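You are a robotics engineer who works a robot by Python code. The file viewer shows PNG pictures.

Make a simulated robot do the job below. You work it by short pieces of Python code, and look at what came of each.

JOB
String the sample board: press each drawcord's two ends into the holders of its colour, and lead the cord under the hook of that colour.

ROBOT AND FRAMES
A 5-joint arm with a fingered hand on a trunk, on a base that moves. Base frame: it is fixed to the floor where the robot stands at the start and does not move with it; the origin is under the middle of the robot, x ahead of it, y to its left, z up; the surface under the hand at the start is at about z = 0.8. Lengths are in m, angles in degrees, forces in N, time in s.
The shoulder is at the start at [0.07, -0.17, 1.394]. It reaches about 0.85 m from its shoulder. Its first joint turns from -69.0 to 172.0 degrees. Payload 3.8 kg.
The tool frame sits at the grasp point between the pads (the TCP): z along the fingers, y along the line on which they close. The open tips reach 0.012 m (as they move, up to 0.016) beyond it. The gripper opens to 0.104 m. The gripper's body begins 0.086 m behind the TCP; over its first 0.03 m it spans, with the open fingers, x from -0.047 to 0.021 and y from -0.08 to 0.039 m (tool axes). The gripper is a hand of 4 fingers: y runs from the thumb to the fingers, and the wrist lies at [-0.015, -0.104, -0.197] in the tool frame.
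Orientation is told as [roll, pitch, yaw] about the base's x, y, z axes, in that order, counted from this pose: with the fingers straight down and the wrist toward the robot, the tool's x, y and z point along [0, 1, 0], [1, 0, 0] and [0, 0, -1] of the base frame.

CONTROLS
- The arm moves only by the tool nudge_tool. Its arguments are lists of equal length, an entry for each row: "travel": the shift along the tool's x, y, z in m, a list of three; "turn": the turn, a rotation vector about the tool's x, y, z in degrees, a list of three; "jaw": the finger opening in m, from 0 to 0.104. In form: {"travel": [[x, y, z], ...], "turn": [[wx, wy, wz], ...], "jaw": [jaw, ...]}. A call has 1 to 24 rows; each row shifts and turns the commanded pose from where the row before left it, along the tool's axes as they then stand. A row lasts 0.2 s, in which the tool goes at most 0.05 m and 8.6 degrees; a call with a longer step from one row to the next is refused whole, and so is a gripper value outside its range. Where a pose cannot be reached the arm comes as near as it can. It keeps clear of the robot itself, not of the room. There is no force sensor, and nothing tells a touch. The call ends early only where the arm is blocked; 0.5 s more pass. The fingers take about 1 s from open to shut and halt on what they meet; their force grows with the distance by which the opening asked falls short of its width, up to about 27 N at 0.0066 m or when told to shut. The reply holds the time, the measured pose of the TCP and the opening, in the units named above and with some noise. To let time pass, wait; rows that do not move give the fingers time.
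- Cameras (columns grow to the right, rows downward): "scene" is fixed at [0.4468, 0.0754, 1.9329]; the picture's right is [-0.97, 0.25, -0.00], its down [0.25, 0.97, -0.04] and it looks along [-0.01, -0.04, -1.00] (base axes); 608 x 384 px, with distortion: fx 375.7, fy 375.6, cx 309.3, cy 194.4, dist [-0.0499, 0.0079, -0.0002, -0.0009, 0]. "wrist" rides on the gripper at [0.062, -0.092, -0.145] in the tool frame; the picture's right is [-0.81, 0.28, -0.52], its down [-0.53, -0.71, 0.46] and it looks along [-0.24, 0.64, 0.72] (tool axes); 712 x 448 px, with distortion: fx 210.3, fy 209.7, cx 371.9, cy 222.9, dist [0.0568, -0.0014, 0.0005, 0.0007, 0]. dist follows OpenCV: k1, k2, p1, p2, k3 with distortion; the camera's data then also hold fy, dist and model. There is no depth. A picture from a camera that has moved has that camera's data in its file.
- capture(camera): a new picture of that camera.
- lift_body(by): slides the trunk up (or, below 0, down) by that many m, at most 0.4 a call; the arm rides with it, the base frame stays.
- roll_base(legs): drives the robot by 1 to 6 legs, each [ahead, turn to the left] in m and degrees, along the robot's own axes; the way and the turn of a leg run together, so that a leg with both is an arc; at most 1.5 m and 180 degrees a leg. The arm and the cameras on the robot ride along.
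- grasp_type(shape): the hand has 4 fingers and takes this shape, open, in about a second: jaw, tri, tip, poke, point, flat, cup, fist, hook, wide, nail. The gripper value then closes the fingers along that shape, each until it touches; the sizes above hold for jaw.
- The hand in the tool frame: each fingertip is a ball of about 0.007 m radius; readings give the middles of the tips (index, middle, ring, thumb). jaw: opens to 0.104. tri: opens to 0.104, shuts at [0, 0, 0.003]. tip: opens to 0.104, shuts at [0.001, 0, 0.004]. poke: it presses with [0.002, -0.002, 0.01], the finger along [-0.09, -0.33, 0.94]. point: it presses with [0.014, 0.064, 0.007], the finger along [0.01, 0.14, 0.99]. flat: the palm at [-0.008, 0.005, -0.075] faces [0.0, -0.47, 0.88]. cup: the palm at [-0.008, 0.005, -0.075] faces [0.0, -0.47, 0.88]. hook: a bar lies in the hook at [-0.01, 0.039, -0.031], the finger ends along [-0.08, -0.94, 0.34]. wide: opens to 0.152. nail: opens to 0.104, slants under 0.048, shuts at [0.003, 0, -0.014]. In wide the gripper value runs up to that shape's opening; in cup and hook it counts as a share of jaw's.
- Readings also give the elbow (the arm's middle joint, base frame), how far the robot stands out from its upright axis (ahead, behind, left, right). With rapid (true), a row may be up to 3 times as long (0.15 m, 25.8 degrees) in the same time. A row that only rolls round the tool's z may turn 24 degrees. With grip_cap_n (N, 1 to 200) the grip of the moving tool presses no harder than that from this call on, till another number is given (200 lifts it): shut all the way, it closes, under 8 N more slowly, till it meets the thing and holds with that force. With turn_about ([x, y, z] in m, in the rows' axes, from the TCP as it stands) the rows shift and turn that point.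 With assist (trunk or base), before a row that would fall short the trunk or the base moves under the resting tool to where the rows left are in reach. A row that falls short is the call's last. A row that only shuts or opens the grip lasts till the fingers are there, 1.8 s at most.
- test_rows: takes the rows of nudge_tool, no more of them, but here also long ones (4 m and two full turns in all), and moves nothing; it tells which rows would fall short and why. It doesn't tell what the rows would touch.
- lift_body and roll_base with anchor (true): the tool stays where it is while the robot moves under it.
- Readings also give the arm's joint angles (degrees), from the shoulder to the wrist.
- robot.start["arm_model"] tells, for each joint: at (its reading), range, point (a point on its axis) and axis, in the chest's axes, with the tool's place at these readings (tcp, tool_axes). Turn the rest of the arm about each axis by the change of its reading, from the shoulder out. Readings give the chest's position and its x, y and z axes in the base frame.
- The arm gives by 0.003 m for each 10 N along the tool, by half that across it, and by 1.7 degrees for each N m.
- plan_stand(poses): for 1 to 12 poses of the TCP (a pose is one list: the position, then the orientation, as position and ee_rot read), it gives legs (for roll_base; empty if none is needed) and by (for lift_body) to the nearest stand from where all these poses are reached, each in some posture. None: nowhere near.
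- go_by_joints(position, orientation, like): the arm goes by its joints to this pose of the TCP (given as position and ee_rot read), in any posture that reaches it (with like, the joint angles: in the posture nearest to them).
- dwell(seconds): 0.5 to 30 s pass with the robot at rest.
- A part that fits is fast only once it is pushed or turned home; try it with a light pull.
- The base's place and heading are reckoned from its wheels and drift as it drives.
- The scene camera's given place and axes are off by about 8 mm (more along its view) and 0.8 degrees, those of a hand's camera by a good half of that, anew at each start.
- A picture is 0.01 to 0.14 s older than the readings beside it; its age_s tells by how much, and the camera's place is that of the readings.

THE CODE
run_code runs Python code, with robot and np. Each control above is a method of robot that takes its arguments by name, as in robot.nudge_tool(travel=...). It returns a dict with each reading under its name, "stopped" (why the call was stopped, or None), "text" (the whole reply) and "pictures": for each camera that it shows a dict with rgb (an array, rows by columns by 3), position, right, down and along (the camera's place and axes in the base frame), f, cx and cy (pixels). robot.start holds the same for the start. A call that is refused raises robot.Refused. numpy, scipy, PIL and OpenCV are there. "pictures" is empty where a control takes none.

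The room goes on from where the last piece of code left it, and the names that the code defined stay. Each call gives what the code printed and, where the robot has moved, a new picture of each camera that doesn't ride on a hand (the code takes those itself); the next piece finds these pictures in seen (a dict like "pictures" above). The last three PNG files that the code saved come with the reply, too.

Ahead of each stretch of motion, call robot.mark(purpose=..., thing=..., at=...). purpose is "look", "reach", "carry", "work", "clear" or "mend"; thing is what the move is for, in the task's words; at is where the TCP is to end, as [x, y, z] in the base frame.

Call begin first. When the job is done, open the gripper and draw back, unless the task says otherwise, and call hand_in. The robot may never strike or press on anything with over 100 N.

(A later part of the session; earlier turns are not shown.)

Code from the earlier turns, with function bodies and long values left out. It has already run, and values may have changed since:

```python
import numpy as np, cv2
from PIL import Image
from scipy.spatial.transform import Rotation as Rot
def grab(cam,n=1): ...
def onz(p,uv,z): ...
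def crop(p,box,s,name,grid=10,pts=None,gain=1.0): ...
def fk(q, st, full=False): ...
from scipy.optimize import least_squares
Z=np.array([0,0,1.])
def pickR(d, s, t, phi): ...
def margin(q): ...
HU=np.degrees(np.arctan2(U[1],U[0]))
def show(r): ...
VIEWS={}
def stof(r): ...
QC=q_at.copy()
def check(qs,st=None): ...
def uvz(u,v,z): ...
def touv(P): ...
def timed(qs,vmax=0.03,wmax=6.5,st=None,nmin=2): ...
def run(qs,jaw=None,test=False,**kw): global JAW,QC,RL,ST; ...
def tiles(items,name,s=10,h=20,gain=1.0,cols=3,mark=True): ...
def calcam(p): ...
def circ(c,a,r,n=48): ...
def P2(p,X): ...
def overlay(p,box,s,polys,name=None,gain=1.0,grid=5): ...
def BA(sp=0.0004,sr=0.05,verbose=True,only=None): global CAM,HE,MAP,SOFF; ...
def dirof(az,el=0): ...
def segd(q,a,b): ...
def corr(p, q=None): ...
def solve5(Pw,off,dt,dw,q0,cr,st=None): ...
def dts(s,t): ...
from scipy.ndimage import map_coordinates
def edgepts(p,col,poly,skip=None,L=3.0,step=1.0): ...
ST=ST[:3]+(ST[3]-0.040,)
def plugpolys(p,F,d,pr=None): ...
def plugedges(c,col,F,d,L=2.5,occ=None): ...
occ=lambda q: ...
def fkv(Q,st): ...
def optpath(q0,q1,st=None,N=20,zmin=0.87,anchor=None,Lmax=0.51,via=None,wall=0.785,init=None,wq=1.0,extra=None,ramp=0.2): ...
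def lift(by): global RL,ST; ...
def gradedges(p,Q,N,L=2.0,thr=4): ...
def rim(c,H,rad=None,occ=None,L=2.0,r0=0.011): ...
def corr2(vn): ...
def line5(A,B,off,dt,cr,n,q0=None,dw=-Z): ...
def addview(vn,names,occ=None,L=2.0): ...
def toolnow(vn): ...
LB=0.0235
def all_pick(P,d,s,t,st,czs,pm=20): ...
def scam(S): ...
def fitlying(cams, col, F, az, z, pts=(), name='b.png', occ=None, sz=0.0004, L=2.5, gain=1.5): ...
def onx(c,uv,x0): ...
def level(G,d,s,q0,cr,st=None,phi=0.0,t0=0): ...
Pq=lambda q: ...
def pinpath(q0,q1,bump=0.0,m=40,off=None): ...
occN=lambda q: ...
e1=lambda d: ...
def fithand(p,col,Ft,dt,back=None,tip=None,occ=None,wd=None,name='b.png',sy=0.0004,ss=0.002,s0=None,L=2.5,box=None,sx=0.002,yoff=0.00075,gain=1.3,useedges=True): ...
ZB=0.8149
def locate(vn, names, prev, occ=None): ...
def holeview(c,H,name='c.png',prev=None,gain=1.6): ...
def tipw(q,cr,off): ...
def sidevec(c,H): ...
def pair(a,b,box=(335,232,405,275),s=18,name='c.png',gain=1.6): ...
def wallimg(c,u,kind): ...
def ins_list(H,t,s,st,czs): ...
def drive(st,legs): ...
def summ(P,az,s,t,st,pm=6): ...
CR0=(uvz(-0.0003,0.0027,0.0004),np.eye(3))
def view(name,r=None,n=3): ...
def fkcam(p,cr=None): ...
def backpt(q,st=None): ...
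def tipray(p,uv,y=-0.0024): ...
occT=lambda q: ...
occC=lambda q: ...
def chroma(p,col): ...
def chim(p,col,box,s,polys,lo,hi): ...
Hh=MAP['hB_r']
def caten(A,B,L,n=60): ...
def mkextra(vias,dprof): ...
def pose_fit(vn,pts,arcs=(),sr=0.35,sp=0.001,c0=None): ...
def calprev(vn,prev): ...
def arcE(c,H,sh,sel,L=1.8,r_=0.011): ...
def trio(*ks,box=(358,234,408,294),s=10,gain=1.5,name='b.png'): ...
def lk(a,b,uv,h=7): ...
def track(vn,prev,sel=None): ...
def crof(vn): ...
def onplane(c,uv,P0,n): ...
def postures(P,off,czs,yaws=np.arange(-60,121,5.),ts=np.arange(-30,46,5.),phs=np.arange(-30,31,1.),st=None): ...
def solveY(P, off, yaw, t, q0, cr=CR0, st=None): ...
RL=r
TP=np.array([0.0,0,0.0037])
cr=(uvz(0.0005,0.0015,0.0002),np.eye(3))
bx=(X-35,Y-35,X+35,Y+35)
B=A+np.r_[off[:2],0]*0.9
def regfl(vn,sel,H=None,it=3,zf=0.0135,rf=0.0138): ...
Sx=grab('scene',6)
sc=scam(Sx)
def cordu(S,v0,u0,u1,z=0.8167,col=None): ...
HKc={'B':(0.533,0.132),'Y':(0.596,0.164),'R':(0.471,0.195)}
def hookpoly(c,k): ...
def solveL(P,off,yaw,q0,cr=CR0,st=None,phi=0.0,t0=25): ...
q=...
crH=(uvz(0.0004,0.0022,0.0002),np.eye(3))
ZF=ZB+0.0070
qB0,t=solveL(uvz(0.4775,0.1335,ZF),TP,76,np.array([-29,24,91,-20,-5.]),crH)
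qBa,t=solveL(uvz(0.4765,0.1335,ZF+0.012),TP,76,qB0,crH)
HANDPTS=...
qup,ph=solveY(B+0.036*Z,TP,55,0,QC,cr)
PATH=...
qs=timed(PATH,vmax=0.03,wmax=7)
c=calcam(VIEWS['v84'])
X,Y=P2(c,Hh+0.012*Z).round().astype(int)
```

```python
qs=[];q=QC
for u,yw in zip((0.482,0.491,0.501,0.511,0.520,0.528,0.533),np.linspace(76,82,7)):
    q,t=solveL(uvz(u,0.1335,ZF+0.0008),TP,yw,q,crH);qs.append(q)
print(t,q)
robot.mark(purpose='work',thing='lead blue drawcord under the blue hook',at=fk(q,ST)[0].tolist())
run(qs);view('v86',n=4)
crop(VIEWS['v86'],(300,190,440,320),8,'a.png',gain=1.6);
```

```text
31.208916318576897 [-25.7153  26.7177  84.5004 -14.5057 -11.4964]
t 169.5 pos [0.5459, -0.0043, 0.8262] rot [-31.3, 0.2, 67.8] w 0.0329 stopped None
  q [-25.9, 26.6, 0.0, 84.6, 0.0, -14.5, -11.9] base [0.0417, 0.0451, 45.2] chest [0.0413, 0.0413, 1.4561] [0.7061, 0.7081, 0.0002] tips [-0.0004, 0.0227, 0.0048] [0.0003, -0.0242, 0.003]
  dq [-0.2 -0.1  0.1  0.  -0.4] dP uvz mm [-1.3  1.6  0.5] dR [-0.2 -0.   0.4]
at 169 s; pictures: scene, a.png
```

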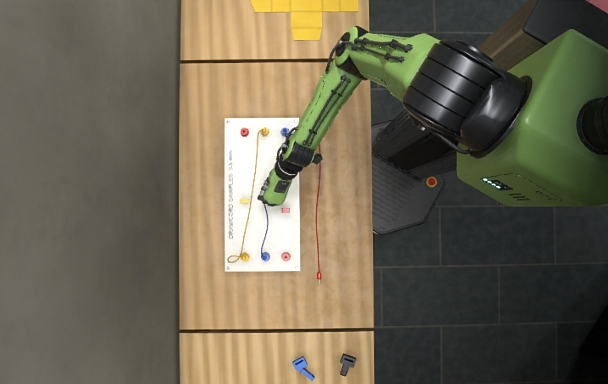

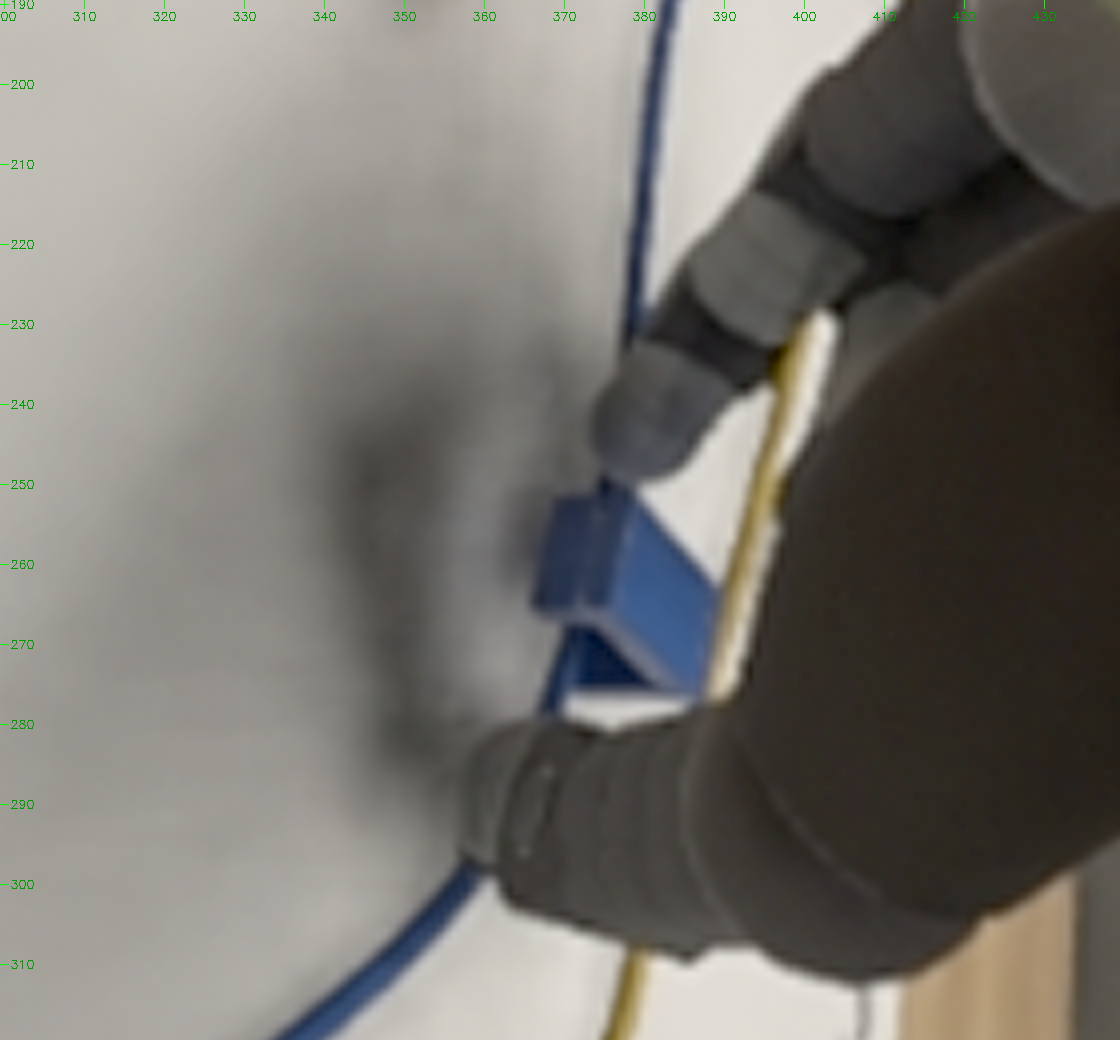

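```python
way=[(0.530,0.1335,0.005,82,0.045),(0.534,0.136,0.016,81,0.06),(0.549,0.144,0.018,80,0.068),(0.560,0.149,0.009,79,0.068),(0.562,0.149,0.0008,79,0.068)]
qs=[];q=QC;js=[]
for u,v_,dz,yw,j in way:q,t=solveL(uvz(u,v_,ZF+dz),TP,yw,q,crH);qs.append(q);js.append(j)
print(t,q)
robot.mark(purpose='reach',thing='yellow drawcord, at its hook',at=fk(q,ST)[0].tolist())
run(qs,jaw=js);view('v87',n=4);print(RL['fingertips'])
crop(VIEWS['v87'],(290,190,440,350),7,'a.png',gain=1.6);
```

```text
31.662386464411828 [-20.5918  26.8226  80.6528 -16.406  -10.5258]
t 170.9 pos [0.5796, 0.0037, 0.8259] rot [-31.8, 0.2, 64.7] w 0.067 stopped None
  q [-20.7, 26.7, 0.0, 80.5, 0.0, -16.3, -10.9] base [0.0417, 0.0451, 45.2] chest [0.0417, 0.0409, 1.4561] [0.7061, 0.7081, 0.0002] tips [0.0002, 0.0411, 0.0039] [-0.0003, -0.0414, 0.0033]
  dq [-0.1 -0.1 -0.2  0.1 -0.4] dP uvz mm [0.3 2.2 0.3] dR [-0.2 -0.   0.3]
[[0.0002, 0.0411, 0.0039], [-0.0093, -0.004, -0.0469], [-0.0253, -0.0069, -0.056], [-0.0003, -0.0414, 0.0033]]
at 171 s; pictures: scene, a.png
```

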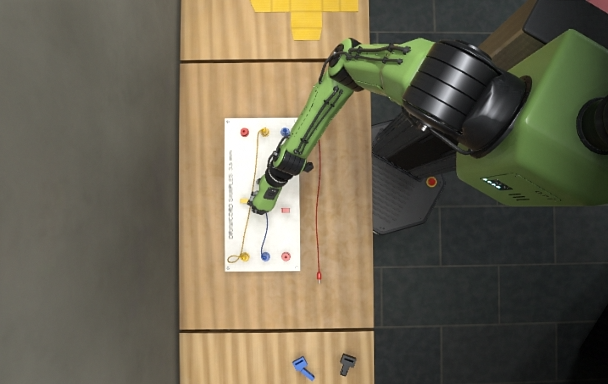

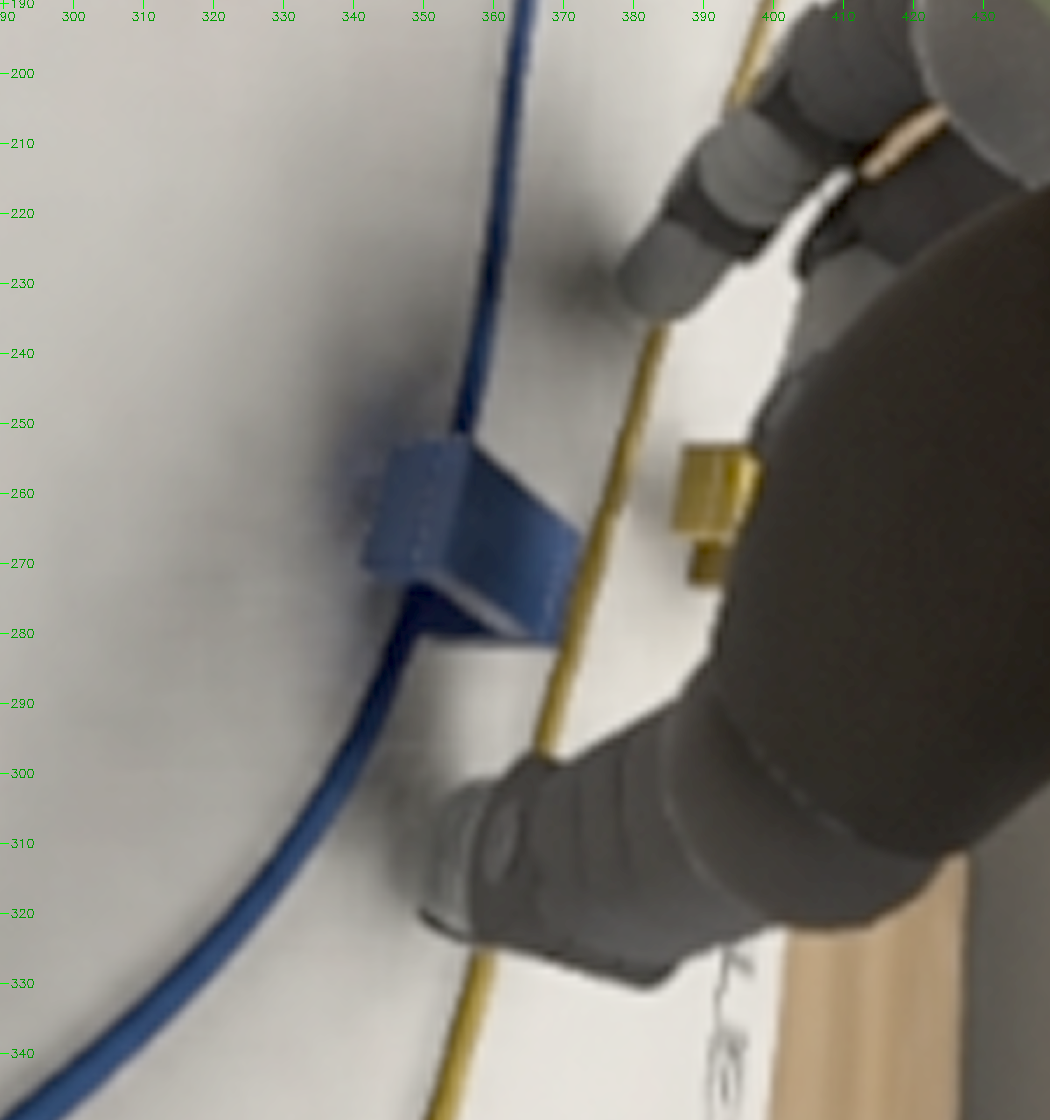

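```python
qs=[];q=QC
for u,yw in zip((0.566,0.574,0.582,0.589,0.594),np.linspace(79,81,5)):
    q,t=solveL(uvz(u,0.149,ZF+0.0005),TP,yw,q,crH);qs.append(q)
print(t,q)
robot.mark(purpose='work',thing='lead yellow drawcord under the yellow hook',at=fk(q,ST)[0].tolist())
run(qs);view('v88',n=4)
crop(VIEWS['v88'],(290,190,440,350),7,'a.png',gain=1.6);
```

```text
35.58847837014784 [-17.4691  28.0895  74.8932 -11.8869 -13.7241]
t 172.4 pos [0.6101, -0.0038, 0.8258] rot [-35.7, 0.0, 66.5] w 0.0676 stopped None
  q [-17.5, 28.0, 0.0, 74.7, 0.0, -11.6, -13.8] base [0.0417, 0.0451, 45.2] chest [0.0415, 0.0412, 1.4561] [0.7061, 0.7081, 0.0002] tips [0.0002, 0.0411, 0.0039] [-0.0014, -0.0423, 0.0026]
  dq [-0.  -0.1 -0.2  0.3 -0.1] dP uvz mm [-0.   2.7  0.6] dR [-0.  -0.1  0.1]
at 172 s; pictures: scene, a.png
```

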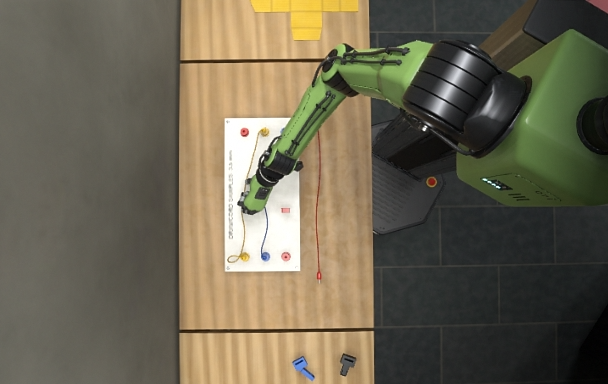

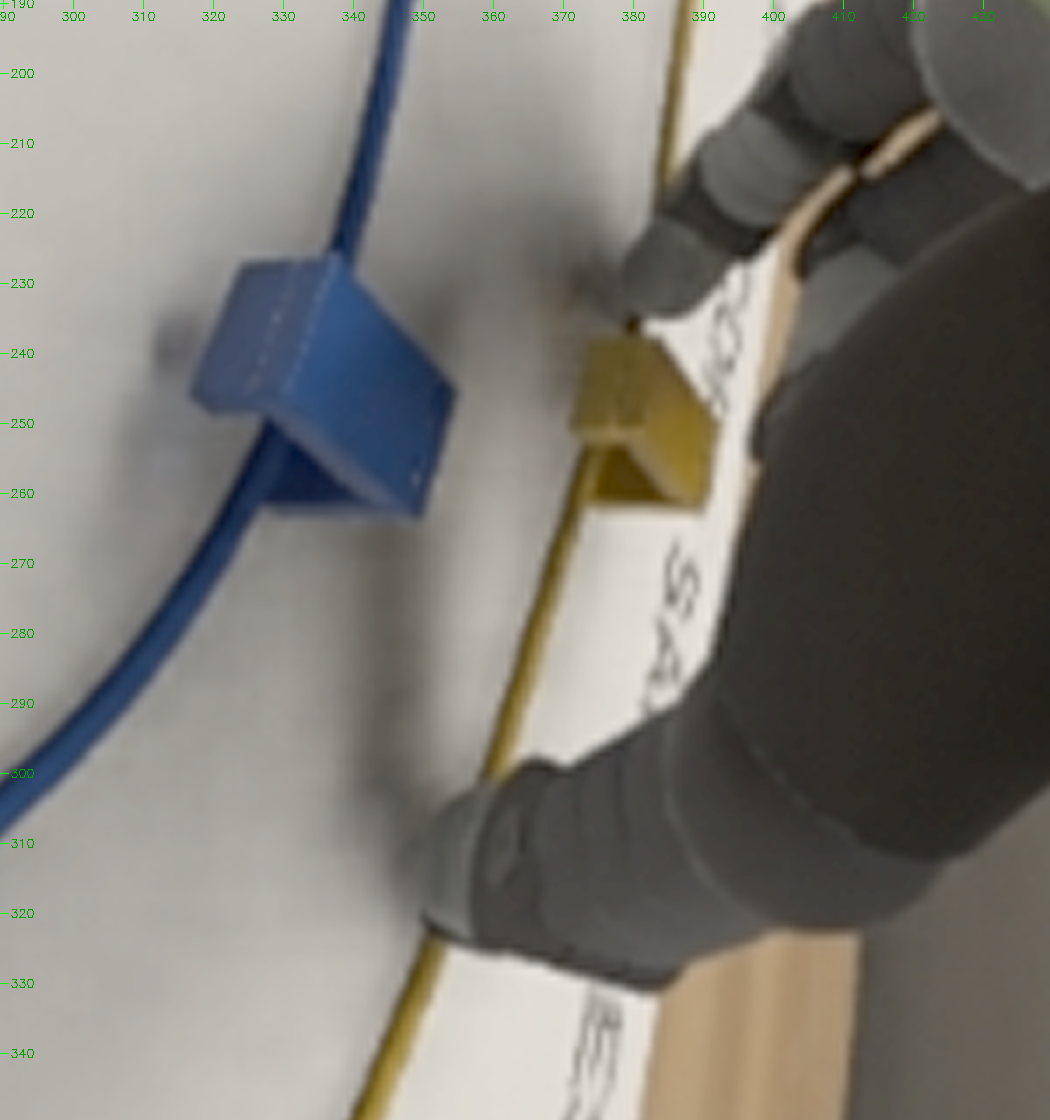

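```python
dRr=dirof(np.radians(-90.7));dRl=dirof(np.radians(91.2))
FRr=uvz(0.3724,-0.1477,0.809)+LB*dRr;FRl=uvz(0.3726,0.380,0.809)+LB*dRl
GRr=FRr-0.0095*dRr;GRr[2]=0.8102;GRl=FRl-0.0095*dRl;GRl[2]=0.8102
czs=np.arange(1.14,1.481,0.02)
def picks(G,az,s,ts,st,pm=6,daz=(0,)):
    out=[]
    for da in daz:
        for t in ts:
            for x in all_pick(G,dirof(np.radians(az+da)),s,t,st,czs,pm):
                if x[2][2]>=22 and margin(x[2])>=4:out.append((abs(x[1])+abs(da)*0.5,float(x[0]),t,da,int(x[1]),x[2].astype(int).tolist()))
    return sorted(out)
print(RL['text'][:1500])
print('Rr',picks(GRr,-90.7,-1,(30,35,40,45),ST,15,(-15,0,15))[:6])
print('Rl',picks(GRl,91.2,1,(25,29,33),ST,15,(-15,0,15))[:6])
print('Rr ins',ins_list(MAP['hR_r'],42,-1,ST,czs))
print('Rl ins',ins_list(MAP['hR_l'],32,1,ST,czs))
```

```text
clock: 172.4
position: [0.6101, -0.0038, 0.8258]
ee_rot: [-35.7, 0.0, 66.5]
gripper_width: 0.0676
shape: tip
fingertips: [[0.0002, 0.0411, 0.0039], [-0.0093, -0.004, -0.0469], [-0.0253, -0.0069, -0.056], [-0.0014, -0.0423, 0.0026]]
joint angles: [-17.5, 28.0, 0.0, 74.7, 0.0, -11.6, -13.8]
elbow: [0.2801, -0.1863, 1.1615]
joints allow a turn about the tool's z of: [0.0, 0.0]
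trunk travel left (down, up): [-0.908, 0.032]
robot x, y, heading: [0.0417, 0.0451, 45.2]
stands out: [0.419, 0.272, 0.309, 0.466]
chest position: [0.0415, 0.0412, 1.4561]
chest axes: [[0.7061, 0.7081, 0.0002], [-0.7081, 0.7061, 0.0], [-0.0002, -0.0001, 1.0]]
Rr [(np.float64(16.5), 1.26, 45, -15, -9, [-61, 45, 130, -108, 88]), (np.float64(18.5), 1.28, 45, -15, -11, [-59, 42, 126, -105, 85]), (np.float64(18.5), 1.3, 40, -15, -11, [-60, 41, 124, -98, 88]), (np.float64(19.5), 1.32, 35, -15, -12, [-61, 41, 121, -90, 91]), (np.float64(20.5), 1.3, 45, -15, -13, [-57, 40, 122, -102, 81]), (np.float64(20.5), 1.32, 40, -15, -13, [-58, 39, 120, -95, 85])]
Rl [(np.float64(21.5), 1.3, 33, 15, -14, [-7, -2, 106, -62, 57]), (np.float64(21.5), 1.32, 33, 15, -14, [-7, -2, 102, -58, 57]), (np.float64(21.5), 1.34, 33, 15, -14, [-6, -2, 97, -54, 58]), (np.float64(21.5), 1.36, 33, 15, -14, [-6, -2, 93, -50, 58]), (np.float64(21.5), 1.38, 33, 15, -14, [-5, -2, 88, -46, 58]), (np.float64(21.5), 1.4, 33, 15, -14, [-4, -1, 83, -41, 58])]
Rr ins [(1.2, 67, [-57.0, 80.0, 53.0, 80.0, 102.0], [0.611, -0.153, 0.971]), (1.22, -79, [-50.0, 65.0, 124.0, -102.0, -162.0], [0.522, 0.032, 0.971]), (1.22, 61, [-54.0, 76.0, 53.0, 75.0, 104.0], [0.6, -0.154, 0.971]), (1.24, 55, [-52.0, 72.0, 54.0, 71.0, 106.0], [0.589, -0.154, 0.971]), (1.26, 49, [-51.0, 68.0, 54.0, 66.0, 107.0], [0.578, -0.153, 0.971]), (1.28, 43, [-49.0, 65.0, 55.0, 62.0, 108.0], [0.567, -0.15, 0.971]), (1.3, 37, [-47.0, 61.0, 55.0, 57.0, 108.0], [0.556, -0.147, 0.971]), (1.32, 33, [-44.0, 58.0, 53.0, 55.0, 108.0], [0.549, -0.144, 0.971]), (1.34, 27, [-42.0, 54.0, 53.0, 51.0, 109.0], [0.539, -0.139, 0.971]), (1.36, 23, [-39.0, 51.0, 50.0, 49.0, 108.0], [0.533, -0.135, 0.971]), (1.38, -149, [10.0, 31.0, 46.0, -110.0, -155.0], [0.644, 0.048,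 0.971]), (1.38, 19, [-35.0, 47.0, 46.0, 48.0, 107.0], [0.527, -0.13, 0.971]), (1.4, 13, [-33.0, 44.0, 45.0, 44.0, 107.0], [0.519, -0.123, 0.971]), (1.42, 9, [-29.0, 41.0, 40.0, 44.0, 106.0], [0.514, -0.117, 0.971]), (1.44, 5, [-24.0, 38.0, 33.0, 45.0, 105.0], [0.509, -0.111, 0.971])]
Rl ins [(1.28, 105, [-16.0, 8.0, 112.0, -32.0, -60.0], [0.356, 0.209, 0.858]), (1.3, 105, [-16.0, 8.0, 108.0, -28.0, -60.0], [0.356, 0.209, 0.858]), (1.32, 105, [-15.0, 7.0, 104.0, -24.0, -61.0], [0.356, 0.209, 0.858]), (1.34, 105, [-15.0, 7.0, 100.0, -20.0, -61.0], [0.356, 0.209, 0.858]), (1.36, 105, [-14.0, 6.0, 95.0, -16.0, -62.0], [0.356, 0.209, 0.858]), (1.38, 105, [-13.0, 6.0, 90.0, -12.0, -62.0], [0.356, 0.209, 0.858]), (1.4, 105, [-12.0, 6.0, 84.0, -8.0, -63.0], [0.356, 0.209, 0.858]), (1.42, 105, [-10.0, 5.0, 79.0, -4.0, -63.0], [0.356, 0.209, 0.858]), (1.44, 105, [-8.0, 5.0, 72.0, 1.0, -63.0], [0.356, 0.209, 0.858]), (1.46, 105, [-6.0, 5.0, 66.0, 5.0, -64.0], [0.356, 0.209, 0.858]), (1.48, 105, [-3.0, 4.0, 58.0, 10.0, -64.0], [0.356, 0.209, 0.858])]
at 172 s; pictures: none, as the robot has not moved
```

```python
def mkst(u0,v0,psi,z=1.37): P=uvz(u0,v0,0);return (P[0],P[1],psi+HU,z)
def bestpick(G,az,s,t,st):
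    o=picks(G,az,s,(t,),st,8,(0,))
    return o[0] if o else None
import itertools,time
t0=time.time();res=[]
for u0,v0,psi in itertools.product((-0.06,-0.1,-0.14,-0.18),(-0.15,-0.1,-0.05,0,0.05,0.1,0.15,0.2),(20,35,50,60,75)):
    st=mkst(u0,v0,psi);a=bestpick(GRr,-90.7,-1,42,st)
    if not a:continue
    b=bestpick(GRl,91.2,1,31,st)
    if not b:continue
    i1=[x for x in ins_list(MAP['hR_r'],42,-1,st,czs[::2]) if -30<x[1]<70];i2=ins_list(MAP['hR_l'],32,1,st,czs[::2])
    if i1 and i2:res.append((u0,v0,psi,a[1],a[4],b[1],b[4],(i1[0][:2],i1[-1][:2]),(i2[0][:2],i2[-1][:2])))
print(time.time()-t0)
for r_ in res:print(r_)
```

```text
0.7976155281066895
(-0.1, 0.2, 35, 1.26, -4, 1.36, -4, ((1.14, 1), (1.22, -19)), ((1.3, 81), (1.46, 81)))
(-0.14, -0.1, 75, 1.32, 0, 1.2, -8, ((1.18, 35), (1.34, 5)), ((1.22, 99), (1.38, 103)))
(-0.14, 0.05, 60, 1.28, 1, 1.24, -7, ((1.14, 27), (1.34, -9)), ((1.26, 95), (1.46, 95)))
(-0.14, 0.1, 50, 1.26, 1, 1.24, -8, ((1.14, 15), (1.38, -29)), ((1.26, 89), (1.46, 91)))
(-0.14, 0.1, 60, 1.32, -4, 1.22, -3, ((1.22, 9), (1.3, -5)), ((1.22, 93), (1.46, 95)))
(-0.14, 0.15, 35, 1.22, 1, 1.4, -7, ((1.14, -19), (1.14, -19)), ((1.3, 81), (1.46, 83)))
(-0.14, 0.15, 50, 1.3, -4, 1.24, -2, ((1.14, 13), (1.34, -25)), ((1.26, 87), (1.46, 89)))
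(-0.14, 0.2, 35, 1.24, 1, 1.24, 0, ((1.14, -15), (1.14, -15)), ((1.3, 79), (1.46, 79)))
(-0.14, 0.2, 50, 1.32, -6, 1.28, 0, ((1.14, 5), (1.34, -29)), ((1.22, 87), (1.46, 89)))
(-0.18, -0.15, 75, 1.32, 0, 1.16, -7, ((1.14, 29), (1.34, -7)), ((1.22, 97), (1.34, 99)))
(-0.18, -0.1, 75, 1.34, 0, 1.18, -4, ((1.22, 17), (1.26, 9)), ((1.22, 95), (1.38, 99)))
(-0.18, 0, 60, 1.3, -1, 1.22, -7, ((1.14, 17), (1.38, -27)), ((1.26, 91), (1.42, 93)))
(-0.18, 0.05, 50, 1.26, 0, 1.22, -8, ((1.14, 3), (1.22, -19)), ((1.26, 87), (1.42, 89)))
(-0.18, 0.05, 60, 1.3, 1, 1.22, -2, ((1.14, 15), (1.34, -21)), ((1.22, 89), (1.42, 93)))
(-0.18, 0.1, 50, 1.28, 0, 1.24, -3, ((1.14, 3), (1.26, -25)), ((1.26, 85), (1.42, 87)))
(-0.18, 0.1, 60, 1.32, -1, 1.24, 0, ((1.14, 9), (1.3, -17)), ((1.22, 89), (1.46, 91)))
(-0.18, 0.15, 50, 1.3, -1, 1.28, 0, ((1.14, 1), (1.26, -23)), ((1.26, 85), (1.46, 85)))
(-0.18, 0.15, 75, 1.38, -6, 1.22, -1, ((1.14, -9), (1.14, -9)), ((1.14, 49), (1.18, 63)))
(-0.18, 0.2, 50, 1.3, -1, 1.38, 0, ((1.14, -5), (1.26, -27)), ((1.22, 83), (1.46, 85)))
(-0.18, 0.2, 75, 1.38, -8, 1.3, -8, ((1.14, -21), (1.14, -21)), ((1.14, 177), (1.42, 115)))
at 172 s; pictures: none, as the robot has not moved
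```

```python
st_now=stof(RL);print(touv(np.r_[RL['robot x, y, heading'][:2],0]),RL['robot x, y, heading'][2]-HU)
def evalst(st):
    a=picks(GRr,-90.7,-1,(40,),st,6,(-6,0,6));b=picks(GRl,91.2,1,(31,),st,6,(-6,0,6))
    i1=[x for x in ins_list(MAP['hR_r'],40,-1,st,czs) if 5<x[1]<60] if a else [];i2=ins_list(MAP['hR_l'],32,1,st,czs[::2]) if b else []
    return (a[0] if a and i1 else None,i1[-1][:2] if i1 else None,b[0] if b and i2 else None,i2[-1][:2] if i2 else None)
t0=time.time()
for a_ in (0,-0.05,-0.1,-0.15,-0.2,-0.25,-0.3,-0.35):
    for tn in range(-120,91,15):
        st=drive(ST,[[a_,tn]]);e=evalst(st)
        if e[0] or e[2]:print(a_,tn,touv(np.r_[st[:2],0])[:2].round(2),'R',e[0] and e[0][:5],e[1],'L',e[2] and e[2][:5],e[3])
print(time.time()-t0)
```

```text
[0.029  0.0541 0.    ] 59.772663490932025
-0.05 30 [0.02 0.  ] R None None L (np.float64(8.0), 1.16, 31, 6, -5) (1.14, -137)
-0.05 45 [ 0.02 -0.  ] R None None L (np.float64(1.0), 1.18, 31, 0, -1) (1.46, 153)
-0.1 15 [-0.01 -0.04] R (np.float64(9.0), 1.28, 40, -6, -6) (1.36, 29) L None None
-0.1 30 [ 0.   -0.05] R None None L (np.float64(9.0), 1.18, 31, 6, -6) (1.14, 91)
-0.1 45 [ 0.02 -0.05] R None None L (np.float64(1.0), 1.18, 31, 0, 1) (1.46, 149)
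-0.1 75 [ 0.04 -0.04] R None None L (np.float64(8.0), 1.32, 31, -6, -5) (1.46, 27)
-0.15 15 [-0.03 -0.09] R (np.float64(6.0), 1.26, 40, 0, -6) (1.4, 17) L None None
-0.15 45 [ 0.01 -0.1 ] R None None L (np.float64(1.0), 1.18, 31, 0, 1) (1.46, 143)
-0.15 60 [ 0.03 -0.1 ] R None None L (np.float64(1.0), 1.26, 31, 0, 1) (1.38, 175)
-0.15 90 [ 0.06 -0.08] R None None L (np.float64(6.0), 1.38, 31, -6, -3) (1.46, 51)
-0.2 45 [ 0.   -0.15] R None None L (np.float64(0.0), 1.18, 31, 0, 0) (1.18, 93)
-0.2 60 [ 0.03 -0.14] R None None L (np.float64(0.0), 1.28, 31, 0, 0) (1.38, 171)
-0.25 45 [-0.   -0.19] R (np.float64(0.0), 1.36, 40, 0, 0) (1.3, 45) L (np.float64(0.0), 1.16, 31, 0, 0) (1.42, 135)
-0.25 60 [ 0.03 -0.19] R None None L (np.float64(0.0), 1.28, 31, 0, 0) (1.38, 163)
-0.25 75 [ 0.06 -0.18] R None None L (np.float64(2.0), 1.34, 31, 0, 2) (1.34, 59)
-0.3 30 [-0.05 -0.24] R (np.float64(4.0), 1.34, 40, 0, -4) (1.3, 43) L None None
-0.3 45 [-0.01 -0.24] R None None L (np.float64(1.0), 1.14, 31, 0, -1) (1.14, 103)
-0.3 60 [ 0.03 -0.24] R None None L (np.float64(1.0), 1.26, 31, 0, 1) (1.38, 155)
-0.3 75 [ 0.06 -0.23] R None None L (np.float64(1.0), 1.36, 31, 0, -1) (1.3, 75)
-0.35 30 [-0.06 -0.29] R (np.float64(5.0), 1.34, 40, 0, -5) (1.36, 25) L None None
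-0.35 45 [-0.02 -0.29] R None None L (np.float64(4.0), 1.14, 31, 6, -1) (1.14, 107)
-0.35 60 [ 0.03 -0.29] R None None L (np.float64(1.0), 1.24, 31, 0, 1) (1.38, 145)
-0.35 75 [ 0.07 -0.27] R None None L (np.float64(1.0), 1.34, 31, 0, 1) (1.26, 93)
-0.35 90 [ 0.11 -0.26] R None None L (np.float64(0.0), 1.42, 31, 0, 0) (1.38, 69)
2.1562323570251465
at 172 s; pictures: none, as the robot has not moved
```

```python
for u0,v0,psi in [(-0.12,0.08,60),(-0.12,0.12,55),(-0.14,0.06,60),(-0.14,0.08,60),(-0.14,0.10,58),(-0.14,0.12,55),(-0.12,0.10,62),(-0.12,0.14,55),(-0.1,0.16,50),(-0.14,0.04,65),(-0.12,0.06,68)]:
    st=mkst(u0,v0,psi);a=picks(GRr,-90.7,-1,(41,),st,8,(0,));b=picks(GRl,91.2,1,(31,),st,8,(0,))
    i1=[(x[0],x[1],x[2][2]) for x in ins_list(MAP['hR_r'],41,-1,st,czs) if -5<x[1]<60];i2=ins_list(MAP['hR_l'],32,1,st,czs[::3])
    print((u0,v0,psi),'\n  Rr',a[:1],'\n  Rl',b[:1],'\n  ',i1,'\n  ',[(x[0],x[1]) for x in i2])
```

```text
(-0.12, 0.08, 60) 
  Rr [(np.float64(5.0), 1.32, 41, 0, -5, [-60, 56, 105, -77, 87])] 
  Rl [(np.float64(7.0), 1.24, 31, 0, -7, [0, 17, 107, -69, 77])] 
   [(1.18, 23, 32.0), (1.2, 21, 29.0), (1.22, 17, 32.0), (1.24, 13, 34.0), (1.26, 9, 35.0), (1.28, 5, 35.0), (1.3, 1, 34.0), (1.32, -3, 33.0)] 
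   [(1.26, 97), (1.32, 97), (1.38, 99), (1.44, 97)]
(-0.12, 0.12, 55) 
  Rr [(np.float64(6.0), 1.32, 41, 0, -6, [-60, 59, 102, -72, 84])] 
  Rl [(np.float64(6.0), 1.24, 31, 0, -6, [-2, 15, 110, -68, 72])] 
   [(1.14, 23, 32.0), (1.16, 21, 31.0), (1.18, 17, 35.0), (1.2, 13, 38.0), (1.22, 11, 35.0), (1.24, 7, 37.0), (1.26, 3, 38.0), (1.28, -1, 38.0)] 
   [(1.26, 93), (1.32, 95), (1.38, 95), (1.44, 95)]
(-0.14, 0.06, 60) 
  Rr [(np.float64(1.0), 1.3, 41, 0, -1, [-59, 60, 107, -81, 90])] 
  Rl [(np.float64(7.0), 1.24, 31, 0, -7, [5, 17, 101, -68, 76])] 
   [(1.14, 25, 32.0), (1.16, 23, 32.0), (1.18, 19, 36.0), (1.2, 17, 34.0), (1.22, 13, 36.0), (1.24, 9, 38.0), (1.26, 5, 38.0), (1.28, 1, 38.0), (1.3, -3, 38.0)] 
   [(1.26, 95), (1.32, 95), (1.38, 97), (1.44, 97)]
(-0.14, 0.08, 60) 
  Rr [(np.float64(4.0), 1.32, 41, 0, -4, [-58, 58, 102, -75, 87])] 
  Rl [(np.float64(4.0), 1.22, 31, 0, -4, [2, 20, 108, -70, 77])] 
   [(1.14, 23, 29.0), (1.18, 17, 33.0), (1.2, 15, 31.0), (1.22, 11, 33.0), (1.24, 7, 35.0), (1.26, 5, 31.0), (1.28, 1, 31.0), (1.3, -3, 31.0)] 
   [(1.26, 95), (1.32, 97), (1.38, 97), (1.44, 97)]
(-0.14, 0.1, 58) 
  Rr [(np.float64(4.0), 1.32, 41, 0, -4, [-59, 59, 101, -73, 86])] 
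  Rl [(np.float64(4.0), 1.24, 31, 0, -4, [0, 19, 106, -66, 75])] 
   [(1.16, 17, 33.0), (1.18, 15, 32.0), (1.2, 11, 35.0), (1.22, 9, 32.0), (1.24, 5, 34.0), (1.26, 1, 35.0), (1.28, -3, 35.0)] 
   [(1.26, 93), (1.32, 95), (1.38, 95), (1.44, 95)]
(-0.14, 0.12, 55) 
  Rr [(np.float64(5.0), 1.32, 41, 0, -5, [-58, 60, 100, -71, 84])] 
  Rl [(np.float64(4.0), 1.24, 31, 0, -4, [-1, 17, 107, -65, 72])] 
   [(1.14, 17, 33.0), (1.16, 15, 32.0), (1.18, 11, 36.0), (1.2, 9, 34.0), (1.22, 5, 37.0), (1.24, 1, 38.0), (1.26, -3, 39.0)] 
   [(1.26, 91), (1.32, 93), (1.38, 93), (1.44, 93)]
(-0.12, 0.1, 62) 
  Rr [(np.float64(7.0), 1.34, 41, 0, -7, [-61, 54, 98, -70, 87])] 
  Rl [(np.float64(4.0), 1.22, 31, 0, -4, [-5, 23, 114, -71, 83])] 
   [(1.26, 7, 29.0)] 
   [(1.14, 109), (1.14, 143), (1.2, 99), (1.26, 101), (1.32, 101), (1.38, 101), (1.44, 99)]
(-0.12, 0.14, 55) 
  Rr [] 
  Rl [(np.float64(4.0), 1.24, 31, 0, -4, [-6, 18, 112, -66, 74])] 
   [(1.16, 17, 32.0), (1.18, 15, 31.0), (1.2, 11, 34.0), (1.22, 9, 31.0), (1.24, 5, 33.0), (1.26, 1, 34.0), (1.28, -3, 35.0)] 
   [(1.26, 93), (1.32, 95), (1.38, 95), (1.44, 95)]
(-0.1, 0.16, 50) 
  Rr [] 
  Rl [(np.float64(6.0), 1.24, 31, 0, -6, [-6, 11, 115, -68, 66])] 
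   [(1.14, 21, 37.0), (1.16, 19, 36.0), (1.18, 15, 39.0), (1.2, 11, 42.0), (1.22, 9, 39.0), (1.24, 5, 41.0), (1.26, 1, 41.0), (1.28, -3, 41.0)] 
   [(1.26, 91), (1.32, 91), (1.38, 91), (1.44, 91)]
(-0.14, 0.04, 65) 
  Rr [(np.float64(1.0), 1.3, 41, 0, 1, [-61, 58, 108, -83, 95])] 
  Rl [(np.float64(5.0), 1.22, 31, 0, -5, [4, 22, 104, -71, 82])] 
   [(1.2, 19, 31.0), (1.24, 13, 30.0), (1.26, 9, 31.0), (1.28, 5, 31.0), (1.3, 1, 31.0), (1.32, -3, 29.0)] 
   [(1.2, 93), (1.26, 97), (1.32, 99), (1.38, 99), (1.44, 99)]
(-0.12, 0.06, 68) 
  Rr [(np.float64(5.0), 1.34, 41, 0, -5, [-61, 51, 100, -75, 91])] 
  Rl [(np.float64(4.0), 1.22, 31, 0, -4, [-4, 27, 111, -71, 89])] 
   [] 
   [(1.2, 113), (1.26, 107), (1.32, 107), (1.38, 105), (1.44, 103)]
at 172 s; pictures: none, as the robot has not moved
```

```python
stN=mkst(-0.14,0.06,60,1.30);stc=(RL['robot x, y, heading'][0],RL['robot x, y, heading'][1],RL['robot x, y, heading'][2],1.455)
def legsf(x):return [[-0.035,x[0]],[x[1],0],[-0.035,stN[2]-stc[2]-x[0]]]
s=least_squares(lambda x:np.array(drive(stc,legsf(x))[:2])-stN[:2],[-70,-0.1],x_scale=[50,0.1]);legs=[[float(a),float(b)] for a,b in legsf(s.x)];print(legs,s.fun)
qg,t=level(GRr,dRr,-1,np.array([-59,60,107,-81,90.]),CR0,stN,t0=41);print(qg,t)
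q1,t=solveL(uvz(0.590,0.149,ZF+0.006),TP,81,QC,crH);q2,t=solveL(uvz(0.587,0.148,ZF+0.024),TP,80,QC,crH)
PATH=optpath(q2,qg,zmin=0.90,ramp=0.25)
qs=[q1,q2]+list(timed(PATH,vmax=0.04,wmax=8))
print(np.c_[np.round(qs),check(qs).round(3)]);print(run(qs,test=True))
```

```text
[[-0.035, -75.37617950320329], [-0.11292377783062112, 0.0], [-0.035, 75.60351601227126]] [0. 0.]
[-61.3803  61.248  107.5479 -78.6543  94.6018] 38.42575912420695
[[-19.     28.     77.    -13.    -13.      0.587   0.147   0.831   0.608   0.822   0.317   1.163   0.471   1.001]
 [-21.     30.     83.    -18.     -9.      0.585   0.146   0.849   0.606   0.84    0.32    1.171   0.47    1.02 ]
 [-23.     33.     86.    -20.     -5.      0.585   0.136   0.859   0.608   0.85    0.326   1.18    0.471   1.033]
 [-27.     37.     92.    -25.      2.      0.586   0.116   0.879   0.612   0.869   0.34    1.201   0.475   1.057]
 [-32.     43.     98.    -31.     11.      0.587   0.093   0.899   0.614   0.888   0.357   1.228   0.477   1.084]
 [-36.     48.    102.    -37.     20.      0.586   0.067   0.915   0.616   0.903   0.375   1.255   0.477   1.105]
 [-40.     52.    105.    -43.     29.      0.583   0.04    0.925   0.616   0.911   0.388   1.277   0.475   1.119]
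 [-43.     56.    107.    -49.     37.      0.58    0.01    0.931   0.617   0.916   0.398   1.295   0.472   1.127]
 [-46.     58.    108.    -54.     46.      0.575  -0.019   0.935   0.618   0.92    0.404   1.309   0.468   1.13 ]
 [-49.     60.    109.    -59.     54.      0.571  -0.047   0.938   0.617   0.923   0.407   1.32    0.464   1.131]
 [-52.     61.    109.    -63.     62.      0.566  -0.075   0.94    0.615   0.926   0.409   1.329   0.459   1.131]
 [-54.     61.    109.    -67.     70.      0.56   -0.102   0.943   0.61    0.929   0.409   1.335   0.455   1.129]
 [-57.     62.    109.    -71.     77.      0.555  -0.129   0.946   0.603   0.934   0.409   1.341   0.45    1.126]
 [-59.     62.    108.    -75.     85.      0.549  -0.156   0.95    0.601   0.939   0.407   1.346   0.445   1.123]
 [-60.     61.    108.    -77.     91.      0.544  -0.178   0.953   0.599   0.944   0.404   1.349   0.441   1.121]
 [-61.     61.    108.    -79.     95.      0.541  -0.19    0.955   0.597   0.947   0.402   1.351   0.439   1.119]]
every row is in reach
at 172 s; pictures: scene
```

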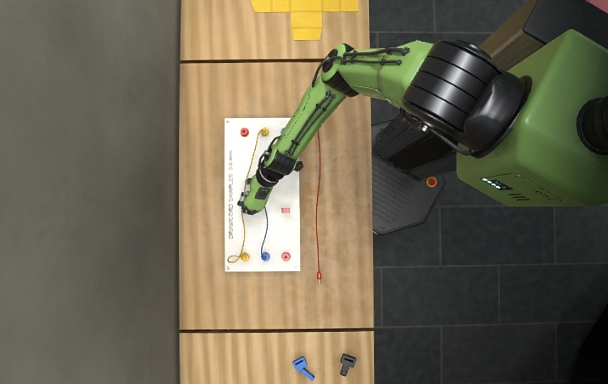

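```python
robot.mark(purpose='clear',thing='yellow drawcord',at=fk(qs[4],ST)[0].tolist())
run(qs[:5],jaw=0.068)
robot.mark(purpose='reach',thing='red drawcord, right end',at=fk(qg,stN)[0].tolist())
run(qs[5:],jaw=0.09)
view('v89',n=3);S89=grab('scene',6);crop(S89,(205,80,335,290),6,'c.png')
Image.fromarray(cv2.resize(VIEWS['v89']['rgb'],None,fx=2,fy=2,interpolation=cv2.INTER_CUBIC)).save('a.png')
c=calcam(VIEWS['v60']);print([touv(onz(c,uv,0.8025)).round(2) for uv in [(380,442),(393,356),(345,420)]])
```

```text
t 173.9 pos [0.5903, -0.0557, 0.8996] rot [-30.0, 3.8, 57.7] w 0.0676 stopped None
  q [-31.8, 43.0, 0.0, 97.7, 0.0, -31.0, 11.0] base [0.0417, 0.0451, 45.2] chest [0.0416, 0.042, 1.4557] [0.7061, 0.7081, 0.0001] tips [0.0002, 0.0411, 0.0039] [0.0002, -0.042, 0.003]
  dq [-0.2  0.   0.  -0.1  0.1] dP uvz mm [-1.5  2.1  0.3] dR [-0.1  0.2 -0. ]
t 176.6 pos [0.4782, -0.3206, 0.9552] rot [-38.4, 0.1, -15.7] w 0.0899 stopped None
  q [-61.6, 61.3, 0.0, 107.1, 0.0, -78.0, 94.7] base [0.0417, 0.0451, 45.2] chest [0.0416, 0.0422, 1.4557] [0.7061, 0.7081, 0.0] tips [-0.0008, 0.0524, 0.0043] [-0.0008, -0.0535, 0.0023]
  dq [-0.2  0.1 -0.4  0.7  0.1] dP uvz mm [2.  0.2 0. ] dR [ 0.1  0.1 -0.1]
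[array([ 0.56, -0.8 ,  0.8 ]), array([ 0.75, -0.78,  0.8 ]), array([ 0.58, -0.5 ,  0.8 ])]
at 177 s; pictures: scene, c.png, a.png
```

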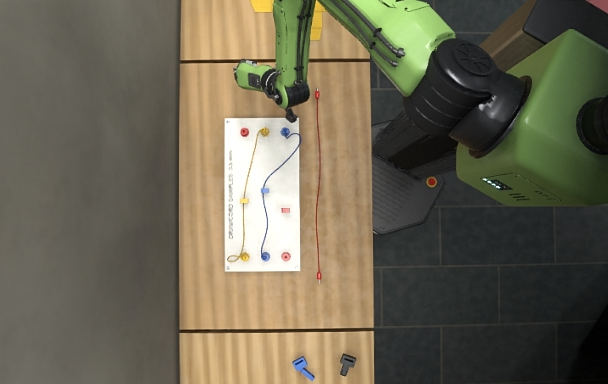

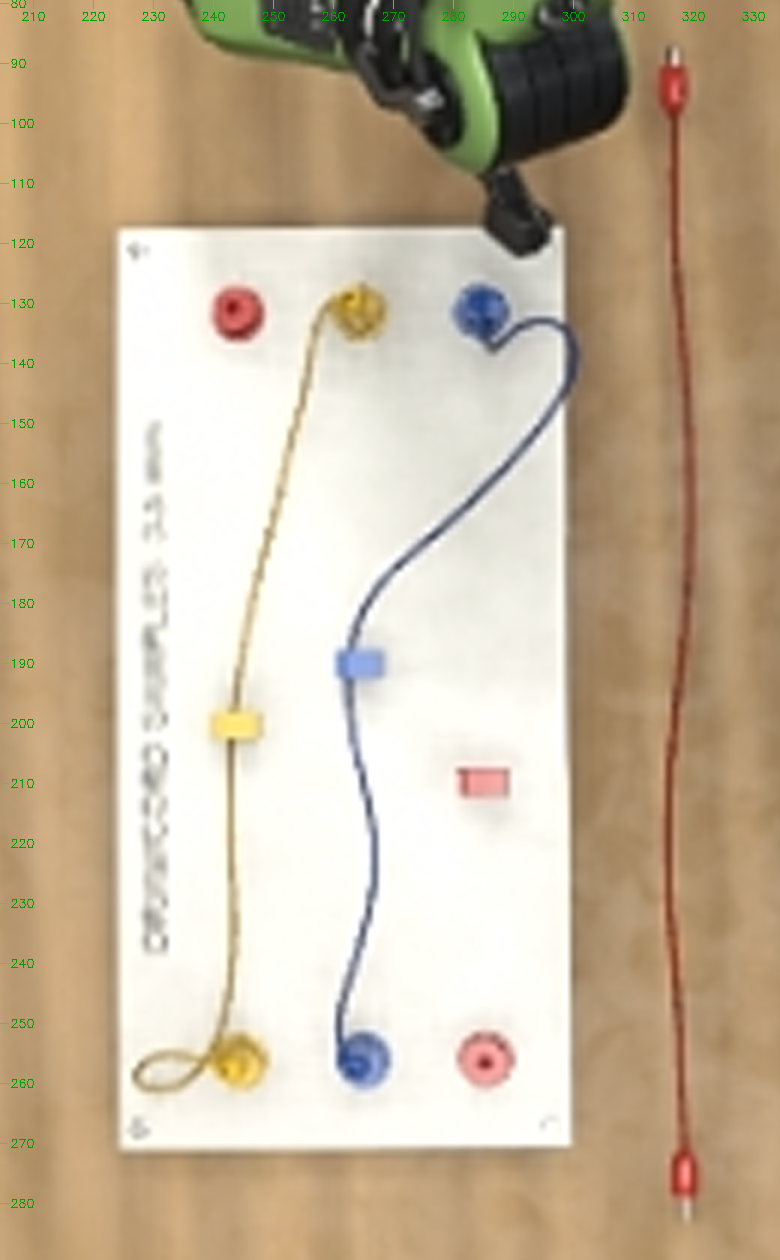

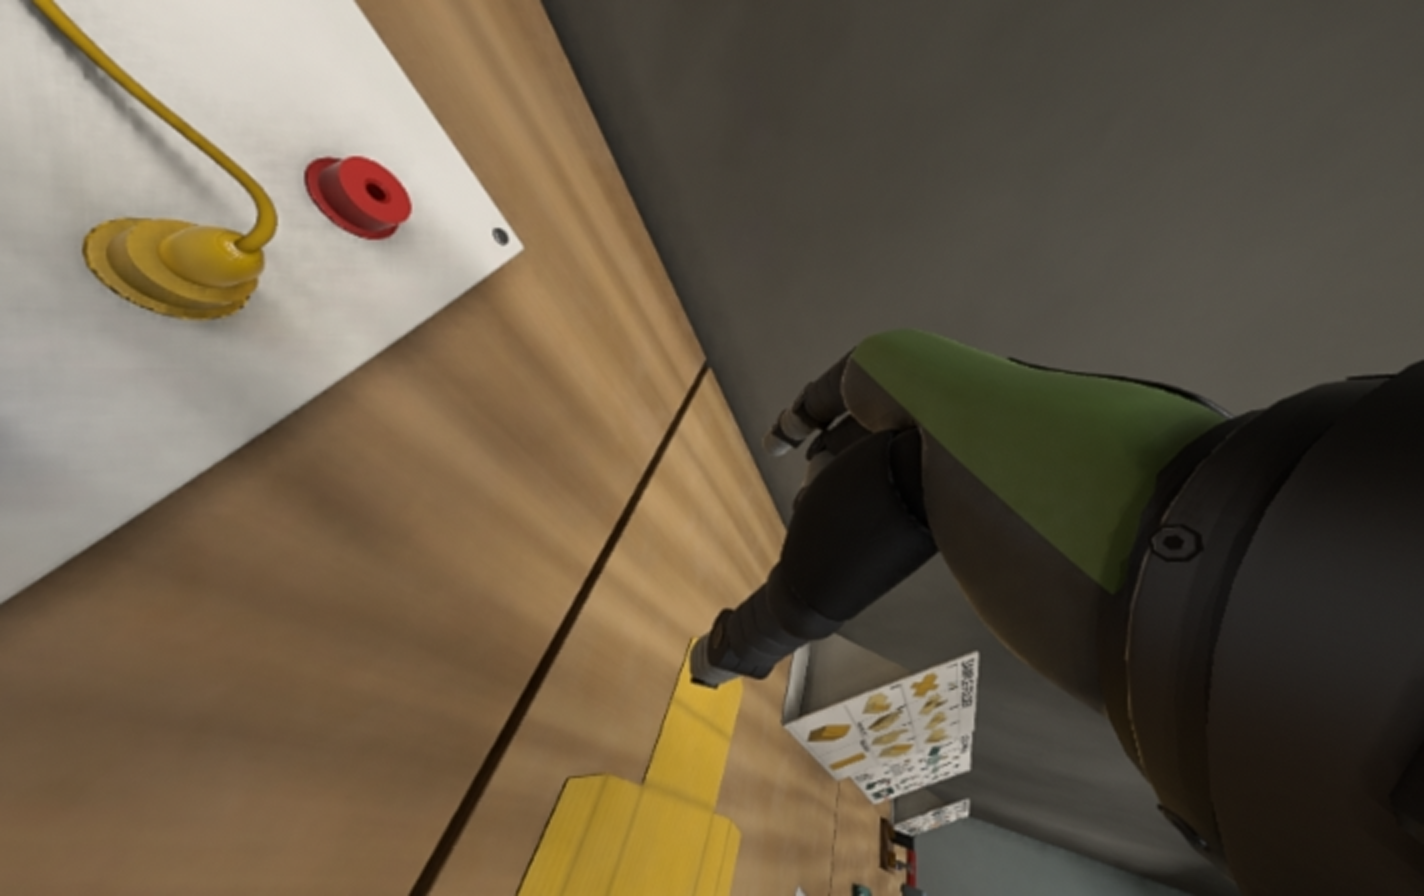

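```python
r=robot.roll_base(legs=legs);RL=r;show(r)
r=robot.grasp_type(shape='nail');RL=r;JAW=0.104;show(r)
b=r['robot x, y, heading'];print(touv(np.r_[b[:2],0]),b[2]-HU,stof(r))
p=view('v90',n=5);S90=grab('scene',4)
Image.fromarray(cv2.resize(p['rgb'],None,fx=2,fy=2,interpolation=cv2.INTER_CUBIC)).save('a.png')
c=calcam(p);print({n:P2(c,X).round(1) for n,X in list(MAP.items())+[('FRr',FRr)] if n in('c_nr','hB_r','hY_r','hR_r','c_fr','FRr')})
```

```text
t 184.3 pos [0.3232, -0.265, 0.9561] rot [-38.5, 0.2, -14.4] w 0.0899 stopped None
  q [-61.4, 61.2, 0.0, 107.0, 0.0, -78.1, 94.4] base [-0.118, 0.0864, 46.3] chest [-0.1196, 0.0881, 1.4562] [0.6907, 0.7232, 0.0003] tips [-0.0008, 0.0524, 0.0043] [-0.0008, -0.0535, 0.0023]
t 185.2 pos [0.3234, -0.2651, 0.9556] rot [-38.5, 0.2, -14.4] w 0.0923 stopped None
  q [-61.2, 61.1, 0.0, 106.9, 0.0, -78.0, 94.3] base [-0.118, 0.0864, 46.2] chest [-0.1193, 0.0884, 1.4562] [0.6917, 0.7222, 0.0] tips [0.0, 0.0574, 0.0021] [-0.0006, -0.0587, 0.0021]
[-0.1359  0.0539  0.    ] 60.772663490932025 (-0.1193, 0.0884, np.float64(46.23576652663272), 1.4562)
{'c_fr': array([328.7,  93.5]), 'c_nr': array([237.4, 167.9]), 'hB_r': array([243.5, 101.4]), 'hR_r': array([304.6,  68.1]), 'hY_r': array([279. ,  82.1]), 'FRr': array([252.3, 259.3])}
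at 186 s; pictures: scene, a.png
```

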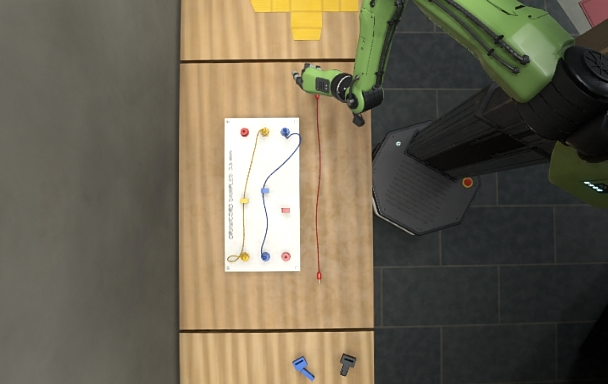

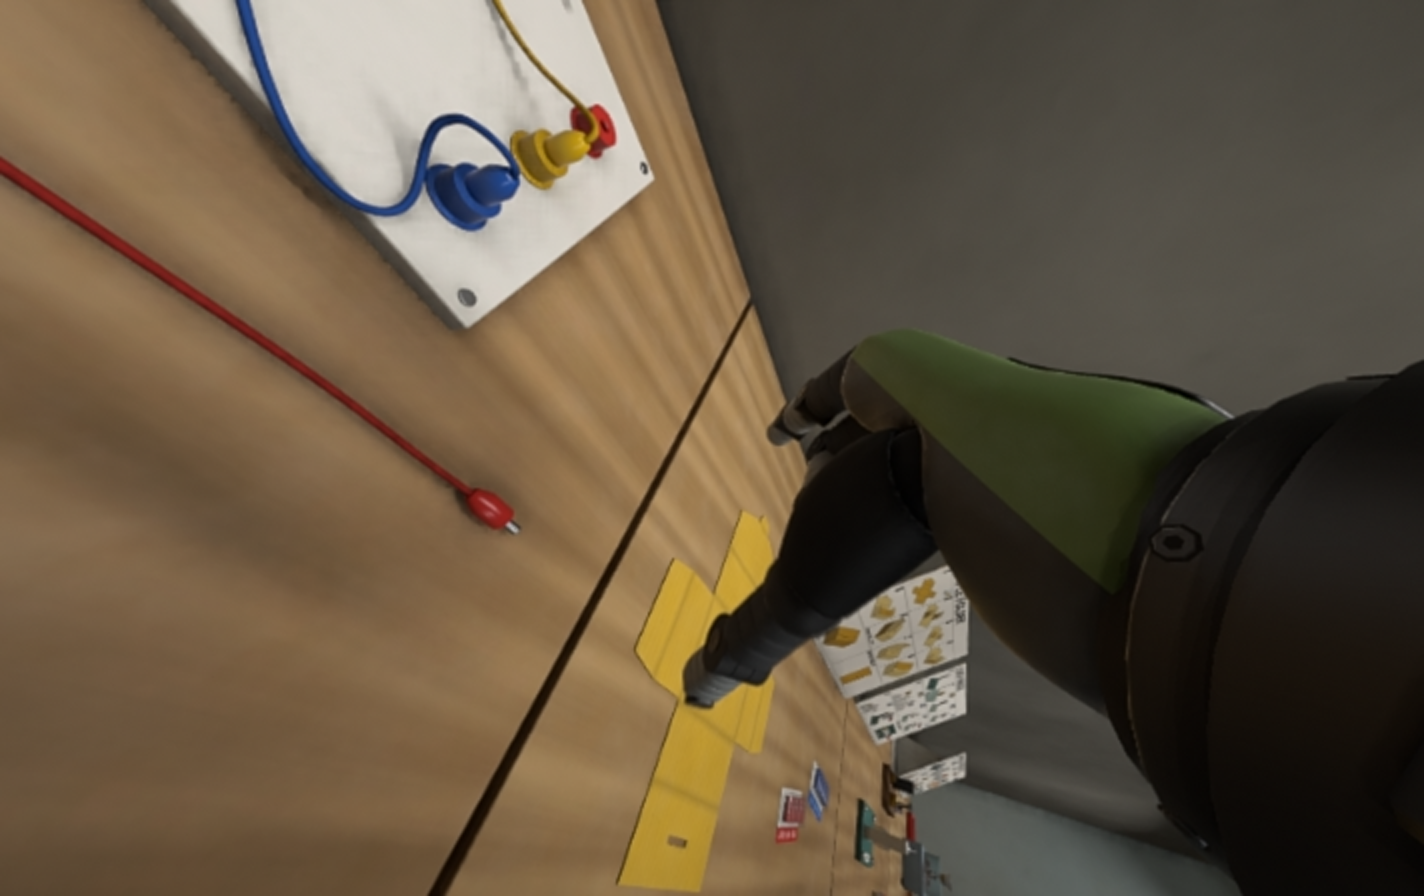

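```python
tiles([(p,uv) for uv in [(233.5,163.7),(327.3,89.3),(302.3,63.5),(235,246),(258,265),(233,148.5)]],'a.png',s=20,h=12,gain=1.3,mark=False)
c89=calcam(VIEWS['v89']);print({n:P2(c89,MAP[n]).round(1) for n in ('c_fr','hR_r')})
```

```text
{'c_fr': array([262.4, 123.5]), 'hR_r': array([189.6,  95.5])}
at 186 s; pictures: a.png
```

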